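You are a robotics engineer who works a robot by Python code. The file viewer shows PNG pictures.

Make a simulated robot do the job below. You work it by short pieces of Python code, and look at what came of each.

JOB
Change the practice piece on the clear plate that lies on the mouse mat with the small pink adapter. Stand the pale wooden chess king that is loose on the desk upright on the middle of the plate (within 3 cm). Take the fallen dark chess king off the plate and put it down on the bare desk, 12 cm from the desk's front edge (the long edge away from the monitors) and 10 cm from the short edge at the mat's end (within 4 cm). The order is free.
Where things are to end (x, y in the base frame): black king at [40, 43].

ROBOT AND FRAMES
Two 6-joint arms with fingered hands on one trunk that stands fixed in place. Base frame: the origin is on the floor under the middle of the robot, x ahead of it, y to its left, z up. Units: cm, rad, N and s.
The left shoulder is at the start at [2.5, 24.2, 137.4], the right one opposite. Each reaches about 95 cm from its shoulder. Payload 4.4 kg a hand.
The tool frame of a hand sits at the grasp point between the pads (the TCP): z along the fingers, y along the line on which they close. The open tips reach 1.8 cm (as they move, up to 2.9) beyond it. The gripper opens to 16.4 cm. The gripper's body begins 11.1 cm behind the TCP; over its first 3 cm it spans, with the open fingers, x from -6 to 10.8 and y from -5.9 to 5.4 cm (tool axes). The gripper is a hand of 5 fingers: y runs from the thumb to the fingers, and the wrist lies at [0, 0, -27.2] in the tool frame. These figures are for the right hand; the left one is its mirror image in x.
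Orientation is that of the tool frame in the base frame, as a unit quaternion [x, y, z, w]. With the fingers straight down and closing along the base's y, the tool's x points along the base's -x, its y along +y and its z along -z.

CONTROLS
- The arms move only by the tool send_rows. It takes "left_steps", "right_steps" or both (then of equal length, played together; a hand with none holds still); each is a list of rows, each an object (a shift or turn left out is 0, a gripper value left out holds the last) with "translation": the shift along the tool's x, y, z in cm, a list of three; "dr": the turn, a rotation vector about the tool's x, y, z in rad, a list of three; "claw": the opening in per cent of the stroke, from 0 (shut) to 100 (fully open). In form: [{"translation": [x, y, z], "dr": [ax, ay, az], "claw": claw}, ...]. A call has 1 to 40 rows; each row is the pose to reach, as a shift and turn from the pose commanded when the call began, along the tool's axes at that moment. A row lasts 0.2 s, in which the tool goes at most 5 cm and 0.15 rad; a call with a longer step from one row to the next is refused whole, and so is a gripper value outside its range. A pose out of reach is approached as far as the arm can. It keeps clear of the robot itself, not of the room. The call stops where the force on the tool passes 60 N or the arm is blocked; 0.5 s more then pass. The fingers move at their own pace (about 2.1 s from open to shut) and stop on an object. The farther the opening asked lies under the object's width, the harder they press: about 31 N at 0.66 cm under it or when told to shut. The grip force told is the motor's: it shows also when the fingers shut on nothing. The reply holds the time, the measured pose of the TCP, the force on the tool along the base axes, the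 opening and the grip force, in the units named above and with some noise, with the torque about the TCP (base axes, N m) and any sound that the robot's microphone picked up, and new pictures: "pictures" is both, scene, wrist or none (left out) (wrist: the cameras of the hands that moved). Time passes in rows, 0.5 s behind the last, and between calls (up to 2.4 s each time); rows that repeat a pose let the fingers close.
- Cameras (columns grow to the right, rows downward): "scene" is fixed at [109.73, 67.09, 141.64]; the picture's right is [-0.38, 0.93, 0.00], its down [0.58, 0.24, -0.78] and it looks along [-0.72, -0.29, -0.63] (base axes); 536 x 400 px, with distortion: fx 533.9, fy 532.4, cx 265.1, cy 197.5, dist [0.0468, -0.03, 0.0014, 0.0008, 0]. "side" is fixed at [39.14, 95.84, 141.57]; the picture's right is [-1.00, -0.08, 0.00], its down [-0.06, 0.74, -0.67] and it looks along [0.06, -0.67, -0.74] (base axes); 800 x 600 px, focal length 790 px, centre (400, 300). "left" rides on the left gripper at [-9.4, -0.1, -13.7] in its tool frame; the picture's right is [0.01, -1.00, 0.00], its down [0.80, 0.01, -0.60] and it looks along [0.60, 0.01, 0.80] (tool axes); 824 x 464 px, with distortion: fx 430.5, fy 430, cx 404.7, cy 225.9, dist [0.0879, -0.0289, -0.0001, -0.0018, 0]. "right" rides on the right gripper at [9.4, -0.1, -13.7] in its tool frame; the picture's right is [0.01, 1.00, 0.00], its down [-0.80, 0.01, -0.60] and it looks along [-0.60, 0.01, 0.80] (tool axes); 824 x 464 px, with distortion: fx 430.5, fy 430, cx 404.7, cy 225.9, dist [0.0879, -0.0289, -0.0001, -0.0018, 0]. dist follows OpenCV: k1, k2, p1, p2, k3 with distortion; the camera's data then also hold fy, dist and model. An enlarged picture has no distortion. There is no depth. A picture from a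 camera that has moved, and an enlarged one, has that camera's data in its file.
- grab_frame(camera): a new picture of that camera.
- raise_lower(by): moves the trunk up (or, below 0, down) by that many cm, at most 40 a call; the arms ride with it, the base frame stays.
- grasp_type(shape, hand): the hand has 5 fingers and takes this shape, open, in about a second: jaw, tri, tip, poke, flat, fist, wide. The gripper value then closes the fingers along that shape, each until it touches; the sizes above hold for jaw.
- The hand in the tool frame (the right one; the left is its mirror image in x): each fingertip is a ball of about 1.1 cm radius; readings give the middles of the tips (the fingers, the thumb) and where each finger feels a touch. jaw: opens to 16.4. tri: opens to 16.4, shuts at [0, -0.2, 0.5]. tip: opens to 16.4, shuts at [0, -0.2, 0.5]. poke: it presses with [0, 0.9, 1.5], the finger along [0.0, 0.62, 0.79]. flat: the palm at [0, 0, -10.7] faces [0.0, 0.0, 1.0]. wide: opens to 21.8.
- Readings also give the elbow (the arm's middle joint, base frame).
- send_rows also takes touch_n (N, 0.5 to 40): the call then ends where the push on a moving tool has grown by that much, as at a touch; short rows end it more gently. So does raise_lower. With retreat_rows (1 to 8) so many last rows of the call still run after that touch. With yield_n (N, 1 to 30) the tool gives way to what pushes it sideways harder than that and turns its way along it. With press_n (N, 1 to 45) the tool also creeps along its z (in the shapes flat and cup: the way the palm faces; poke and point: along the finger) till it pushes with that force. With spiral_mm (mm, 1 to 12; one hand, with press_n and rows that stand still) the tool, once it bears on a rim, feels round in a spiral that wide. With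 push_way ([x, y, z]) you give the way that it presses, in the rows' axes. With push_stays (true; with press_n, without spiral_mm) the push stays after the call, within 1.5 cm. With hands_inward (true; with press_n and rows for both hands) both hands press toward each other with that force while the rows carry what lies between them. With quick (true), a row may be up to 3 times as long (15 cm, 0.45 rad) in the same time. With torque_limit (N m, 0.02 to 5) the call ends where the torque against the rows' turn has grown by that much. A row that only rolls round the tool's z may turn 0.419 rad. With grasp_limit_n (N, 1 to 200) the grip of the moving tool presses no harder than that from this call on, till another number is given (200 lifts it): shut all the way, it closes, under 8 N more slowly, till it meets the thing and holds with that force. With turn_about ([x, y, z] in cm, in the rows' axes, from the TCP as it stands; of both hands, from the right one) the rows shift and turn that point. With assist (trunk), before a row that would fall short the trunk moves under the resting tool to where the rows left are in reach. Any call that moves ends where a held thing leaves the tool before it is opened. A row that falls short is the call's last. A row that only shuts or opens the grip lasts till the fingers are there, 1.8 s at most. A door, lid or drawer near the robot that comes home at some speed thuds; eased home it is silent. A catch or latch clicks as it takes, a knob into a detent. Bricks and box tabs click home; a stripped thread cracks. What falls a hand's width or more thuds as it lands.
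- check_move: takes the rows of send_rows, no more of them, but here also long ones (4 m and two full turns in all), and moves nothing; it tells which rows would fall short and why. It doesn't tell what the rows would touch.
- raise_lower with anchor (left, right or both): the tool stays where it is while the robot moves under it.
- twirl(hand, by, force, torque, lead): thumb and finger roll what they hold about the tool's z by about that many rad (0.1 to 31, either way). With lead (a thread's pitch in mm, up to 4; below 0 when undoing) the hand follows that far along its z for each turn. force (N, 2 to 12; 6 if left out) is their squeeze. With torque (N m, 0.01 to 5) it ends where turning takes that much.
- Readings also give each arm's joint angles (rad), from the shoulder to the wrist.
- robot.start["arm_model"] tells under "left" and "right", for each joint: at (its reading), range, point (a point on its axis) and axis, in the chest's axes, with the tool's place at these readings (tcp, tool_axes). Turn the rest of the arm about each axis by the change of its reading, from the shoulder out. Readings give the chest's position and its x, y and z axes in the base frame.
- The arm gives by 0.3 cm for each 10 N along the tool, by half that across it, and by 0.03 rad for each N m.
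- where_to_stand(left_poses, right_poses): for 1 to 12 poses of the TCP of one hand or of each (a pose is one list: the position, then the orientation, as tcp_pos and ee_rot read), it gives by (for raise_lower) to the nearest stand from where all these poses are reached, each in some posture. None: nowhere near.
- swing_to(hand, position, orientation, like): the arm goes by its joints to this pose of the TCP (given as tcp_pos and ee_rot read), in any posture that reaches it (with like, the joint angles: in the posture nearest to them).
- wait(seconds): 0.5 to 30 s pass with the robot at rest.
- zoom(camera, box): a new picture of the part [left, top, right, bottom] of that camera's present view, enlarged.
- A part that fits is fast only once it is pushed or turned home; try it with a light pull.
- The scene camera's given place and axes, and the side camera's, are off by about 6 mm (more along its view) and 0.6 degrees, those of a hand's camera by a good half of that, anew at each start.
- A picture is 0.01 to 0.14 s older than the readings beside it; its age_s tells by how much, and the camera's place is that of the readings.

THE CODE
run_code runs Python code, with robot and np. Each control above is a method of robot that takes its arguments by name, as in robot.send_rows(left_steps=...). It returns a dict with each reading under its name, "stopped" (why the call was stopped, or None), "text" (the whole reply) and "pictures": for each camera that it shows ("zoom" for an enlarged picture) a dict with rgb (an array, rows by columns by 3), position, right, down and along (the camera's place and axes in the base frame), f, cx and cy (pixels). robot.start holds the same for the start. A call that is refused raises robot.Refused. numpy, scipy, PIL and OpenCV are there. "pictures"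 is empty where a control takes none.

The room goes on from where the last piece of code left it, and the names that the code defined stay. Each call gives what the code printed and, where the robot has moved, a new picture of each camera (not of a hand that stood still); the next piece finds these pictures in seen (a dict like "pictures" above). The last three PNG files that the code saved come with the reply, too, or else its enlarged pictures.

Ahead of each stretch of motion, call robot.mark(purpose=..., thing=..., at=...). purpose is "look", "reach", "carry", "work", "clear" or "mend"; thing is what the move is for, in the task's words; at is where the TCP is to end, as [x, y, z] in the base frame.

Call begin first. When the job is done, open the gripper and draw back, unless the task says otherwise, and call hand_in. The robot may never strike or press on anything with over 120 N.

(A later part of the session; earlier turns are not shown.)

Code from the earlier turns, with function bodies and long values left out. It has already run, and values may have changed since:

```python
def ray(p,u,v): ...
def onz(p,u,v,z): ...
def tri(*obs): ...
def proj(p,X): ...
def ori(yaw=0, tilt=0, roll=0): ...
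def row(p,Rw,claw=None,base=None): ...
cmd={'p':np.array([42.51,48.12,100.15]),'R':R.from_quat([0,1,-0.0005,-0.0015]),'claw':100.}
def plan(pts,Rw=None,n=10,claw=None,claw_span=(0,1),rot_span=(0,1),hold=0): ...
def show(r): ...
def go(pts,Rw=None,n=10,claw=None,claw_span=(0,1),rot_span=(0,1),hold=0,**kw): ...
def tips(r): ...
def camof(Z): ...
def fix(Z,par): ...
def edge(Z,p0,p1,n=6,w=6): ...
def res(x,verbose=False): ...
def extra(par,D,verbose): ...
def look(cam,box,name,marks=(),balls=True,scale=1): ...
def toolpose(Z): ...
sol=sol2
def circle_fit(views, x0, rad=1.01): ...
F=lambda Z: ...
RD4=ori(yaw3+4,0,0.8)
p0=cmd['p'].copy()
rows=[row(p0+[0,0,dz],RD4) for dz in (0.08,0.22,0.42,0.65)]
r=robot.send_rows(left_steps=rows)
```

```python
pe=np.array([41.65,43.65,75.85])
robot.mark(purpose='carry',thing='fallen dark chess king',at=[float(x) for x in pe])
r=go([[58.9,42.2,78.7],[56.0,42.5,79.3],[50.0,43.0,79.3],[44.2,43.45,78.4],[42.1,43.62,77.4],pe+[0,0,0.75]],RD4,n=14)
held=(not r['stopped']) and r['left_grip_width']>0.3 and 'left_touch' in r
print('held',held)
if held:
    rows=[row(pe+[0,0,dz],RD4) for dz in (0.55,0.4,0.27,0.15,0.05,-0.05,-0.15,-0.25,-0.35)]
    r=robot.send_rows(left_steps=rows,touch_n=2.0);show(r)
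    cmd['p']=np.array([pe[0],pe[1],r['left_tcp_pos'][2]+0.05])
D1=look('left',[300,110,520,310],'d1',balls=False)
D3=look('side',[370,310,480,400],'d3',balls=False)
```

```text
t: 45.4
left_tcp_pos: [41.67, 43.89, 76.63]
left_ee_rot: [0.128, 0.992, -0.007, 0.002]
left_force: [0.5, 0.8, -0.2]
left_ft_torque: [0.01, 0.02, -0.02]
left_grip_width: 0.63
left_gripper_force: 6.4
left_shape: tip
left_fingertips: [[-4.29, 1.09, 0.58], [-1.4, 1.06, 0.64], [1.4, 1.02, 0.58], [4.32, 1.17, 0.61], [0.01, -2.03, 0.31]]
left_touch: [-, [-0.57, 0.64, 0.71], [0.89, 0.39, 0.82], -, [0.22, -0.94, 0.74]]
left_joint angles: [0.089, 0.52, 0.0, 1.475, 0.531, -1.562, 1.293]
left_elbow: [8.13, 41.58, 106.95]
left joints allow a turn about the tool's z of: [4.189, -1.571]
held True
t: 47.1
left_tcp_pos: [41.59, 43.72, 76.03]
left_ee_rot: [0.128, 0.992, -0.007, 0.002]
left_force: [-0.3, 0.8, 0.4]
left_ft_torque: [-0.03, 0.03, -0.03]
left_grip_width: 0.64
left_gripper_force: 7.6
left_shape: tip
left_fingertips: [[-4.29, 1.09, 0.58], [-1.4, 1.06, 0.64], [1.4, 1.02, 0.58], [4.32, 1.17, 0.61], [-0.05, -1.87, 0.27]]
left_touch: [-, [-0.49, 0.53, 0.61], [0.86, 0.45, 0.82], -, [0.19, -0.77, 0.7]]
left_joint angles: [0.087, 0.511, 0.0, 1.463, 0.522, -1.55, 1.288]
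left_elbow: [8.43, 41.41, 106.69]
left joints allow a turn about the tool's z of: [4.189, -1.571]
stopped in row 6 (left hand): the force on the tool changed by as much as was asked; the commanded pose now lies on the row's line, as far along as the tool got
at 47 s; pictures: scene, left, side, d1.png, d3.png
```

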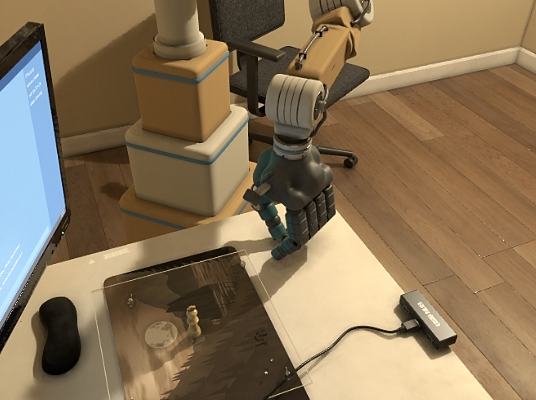

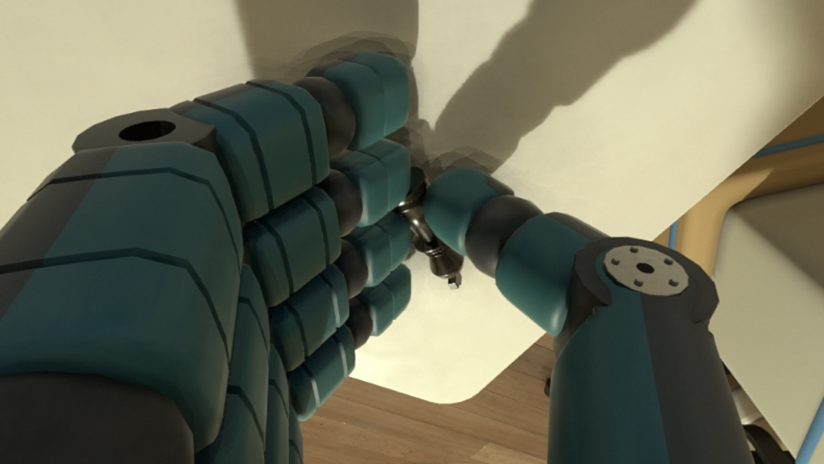

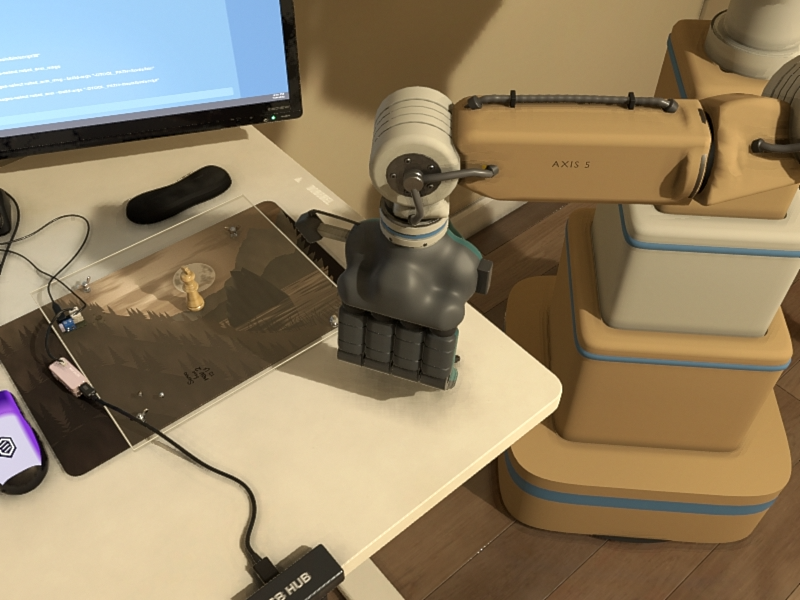

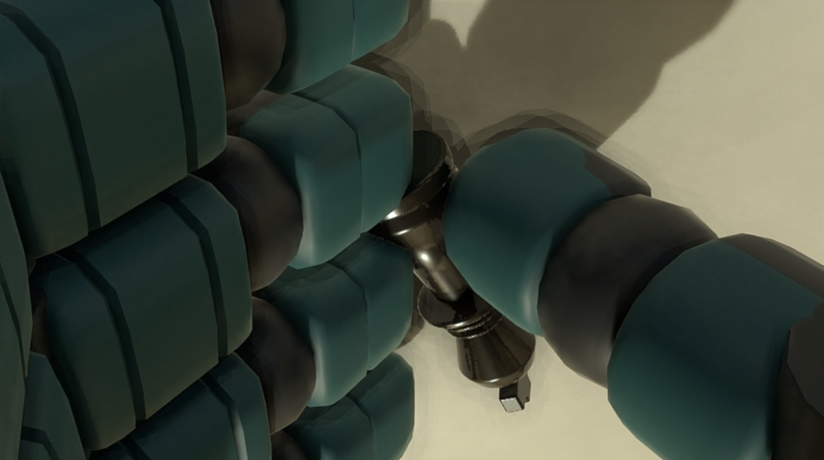

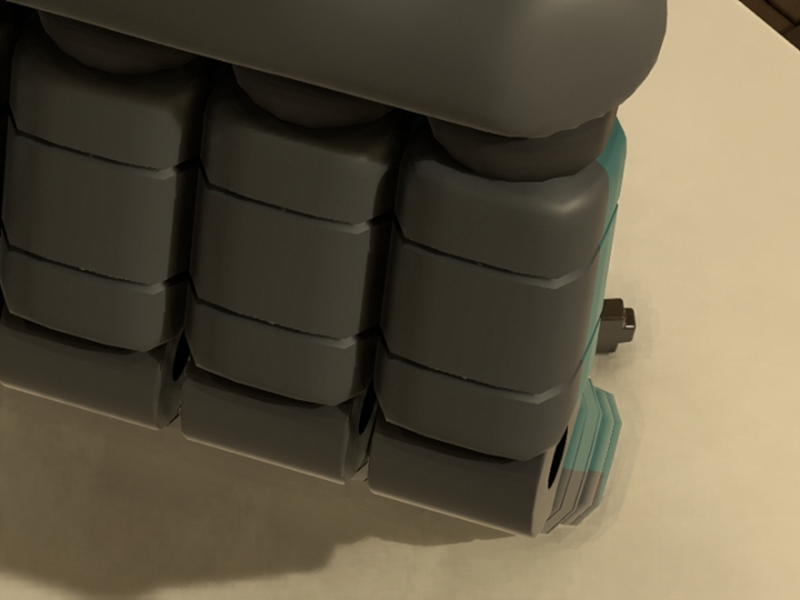

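```python
robot.mark(purpose='clear',thing='fallen dark chess king',at=[41.6,43.7,76.0])
r=robot.send_rows(left_steps=[{'claw':7},{'claw':12},{'claw':27}]);show(r);cmd['claw']=27
D1=look('left',[300,110,520,310],'d1',balls=False)
```

```text
t: 49.0
left_tcp_pos: [41.58, 43.7, 76.01]
left_ee_rot: [0.128, 0.992, -0.007, 0.002]
left_force: [-0.1, -0.3, 0.5]
left_mean force: [-0.12, 0.04, 0.12]
left_ft_torque: [-0.01, -0.01, -0.05]
left_grip_width: 4.44
left_gripper_force: 0.1
left_shape: tip
left_fingertips: [[-4.38, 3.3, 0.64], [-1.4, 3.37, 0.7], [1.37, 3.23, 0.61], [4.33, 3.34, 0.64], [-0.01, -3.58, 0.29]]
left_joint angles: [0.087, 0.511, 0.0, 1.463, 0.522, -1.55, 1.288]
left_elbow: [8.43, 41.41, 106.69]
left joints allow a turn about the tool's z of: [4.189, -1.571]
at 49 s; pictures: scene, left, side, d1.png
```

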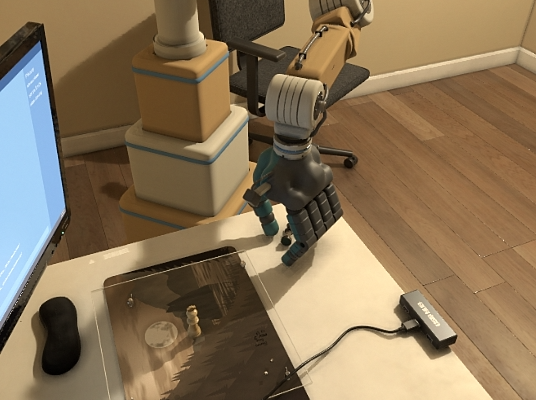

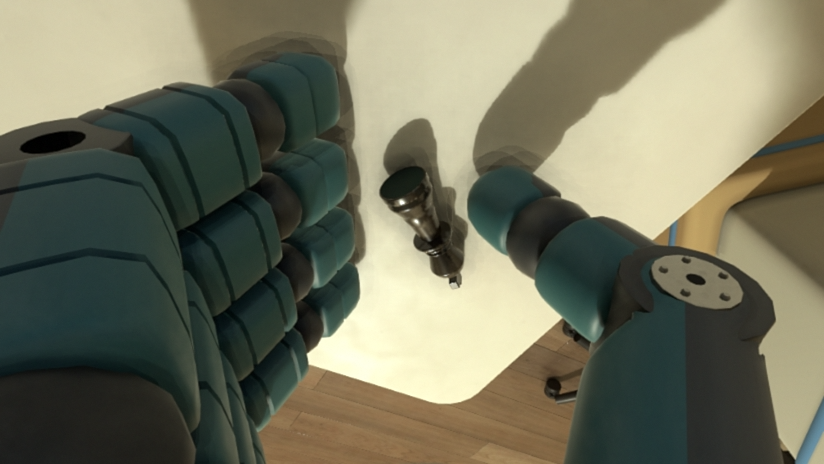

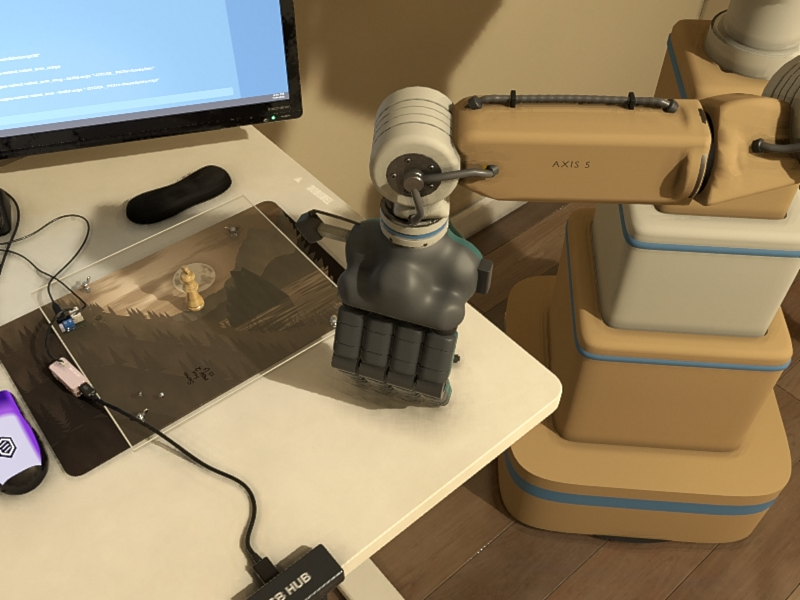

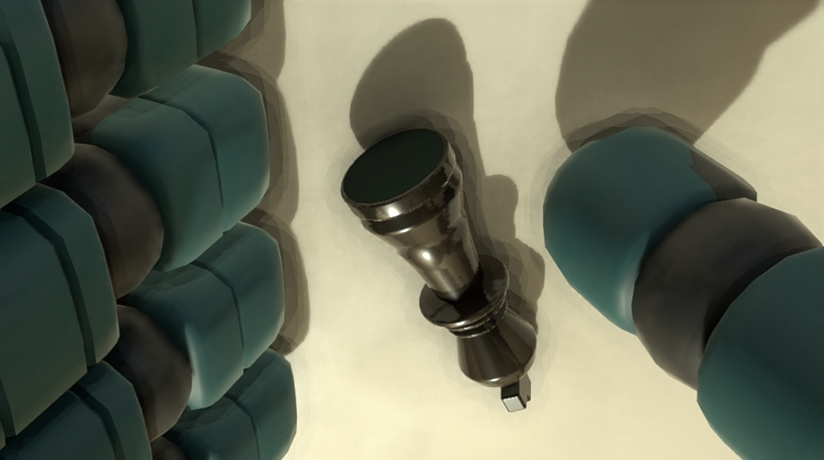

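```python
cmd['p']=np.array([41.6,43.65,76.05])
robot.mark(purpose='clear',thing='fallen dark chess king',at=[38.0,46.0,96.0])
r=go([[41.5,43.7,81.0],[40.0,44.7,89.0],[38.0,46.0,96.0]],RD4,n=11,claw=100,claw_span=(0.3,1))
E1=look('side',[380,320,480,395],'e1',[[40,43,75.2]],balls=False)
E2=look('scene',[150,210,330,345],'e2',[[40,43,75.2],[66.45,37.78,75.58]],balls=False)
E3=look('side',[0,170,400,470],'e3',[[66.45,37.78,75.58]],balls=False)
```

```text
t: 51.6
left_tcp_pos: [37.7, 46.19, 95.82]
left_ee_rot: [0.127, 0.992, -0.006, 0.002]
left_force: [0.1, -0.3, -0.1]
left_ft_torque: [-0.02, -0.03, -0.01]
left_grip_width: 11.84
left_gripper_force: 0.1
left_shape: tip
left_fingertips: [[-4.25, 7.16, 0.64], [-1.43, 7.09, 0.58], [1.3, 7.07, 0.66], [4.3, 7.07, 0.69], [0.01, -7.2, 0.45]]
left_joint angles: [0.016, 0.995, 0.0, 1.951, 1.038, -1.775, 1.646]
left_elbow: [5.83, 54.13, 118.12]
left joints allow a turn about the tool's z of: [4.538, -1.222]
at 52 s; pictures: scene, left, side, e1.png, e2.png, e3.png
```

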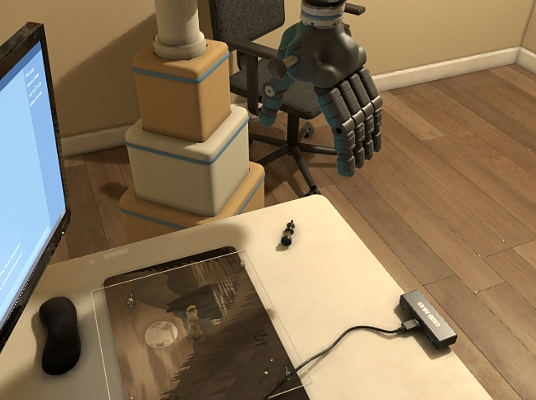

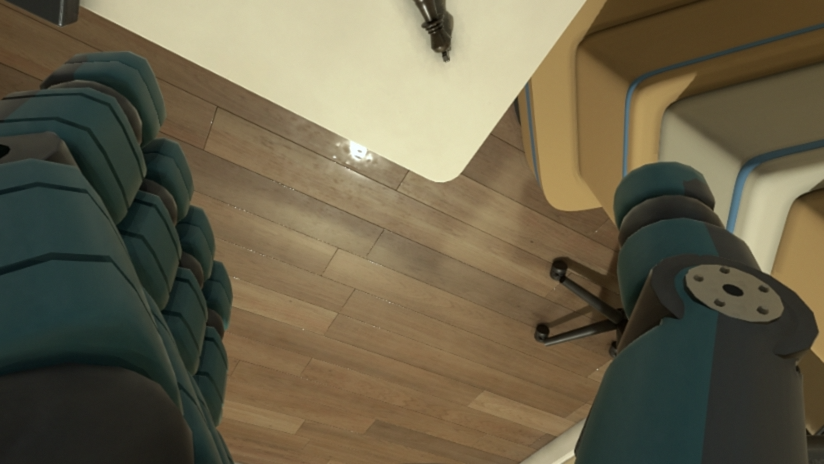

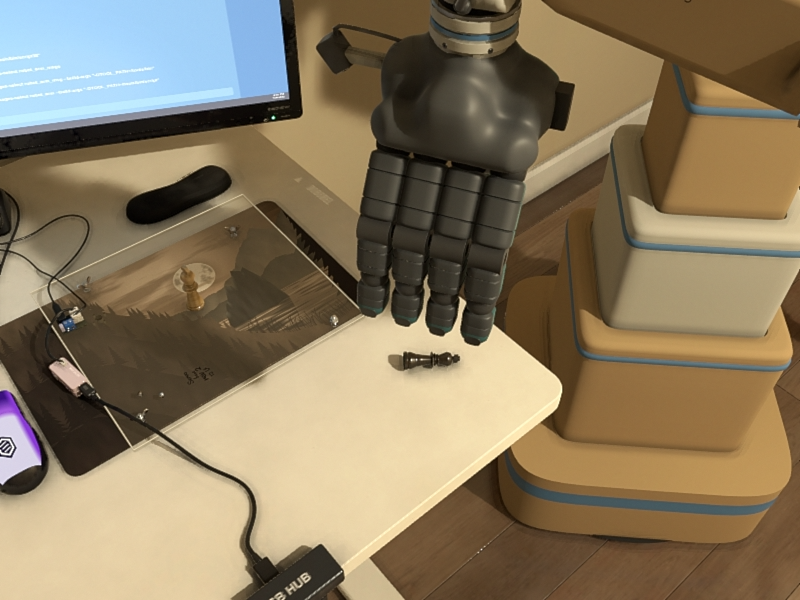

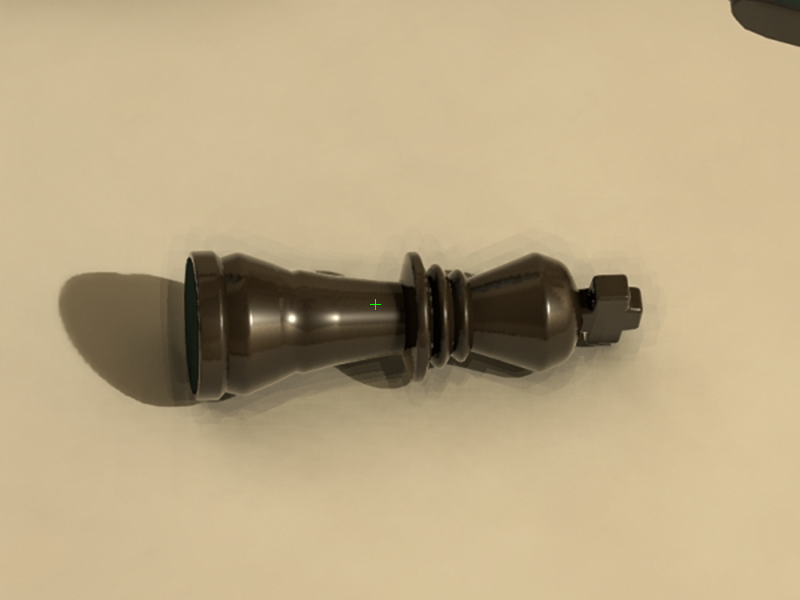

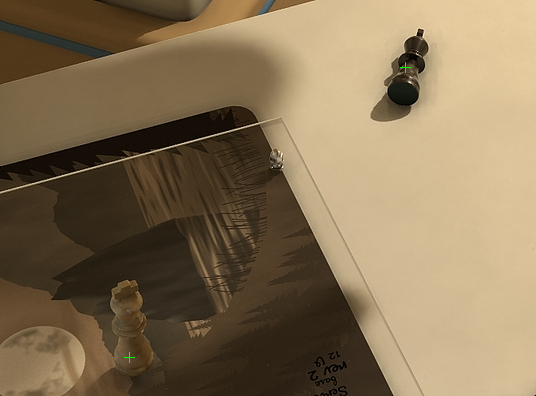

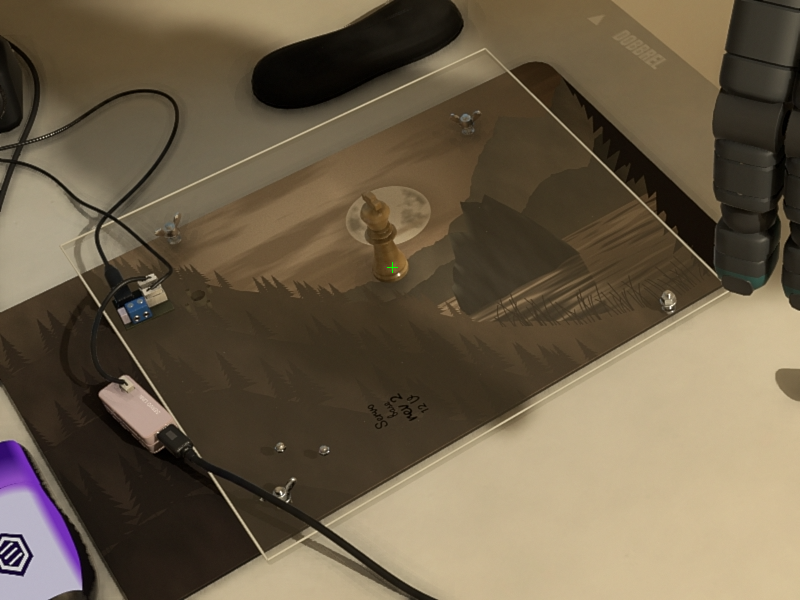

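```python
kb=tri((E1,192,326),(E2,403,93))[0];kt=tri((E1,638,308),(E2,421,31))[0];km=(kb+kt)/2
ln=sol.x[19:23]
print('dark',kb,kt,km,'from front',ln[1]-((km[0]-40)*np.cos(ln[0])+(km[1]-45)*np.sin(ln[0])),'from short',((km[0]-40)*np.cos(ln[2])+(km[1]-45)*np.sin(ln[2]))-ln[3])
pb=tri((E3,390,266),(E2,133,360))[0];pt=tri((E3,371,198),(E2,124,286))[0];print('pale',pb,pt,np.linalg.norm(pb[:2]-[66.45,37.78]))
```

```text
dark [42.41 43.73 75.39] [36.49 42.78 75.3 ] [39.45 43.25 75.34] from front 11.650698099711596 from short 9.148222564133071
pale [66.55 37.94 75.71] [66.48 37.96 81.29] 0.19206447589915102
at 52 s; pictures: none, as the robot has not moved
```

Request:
hand_in()

```text
Handed in.
```

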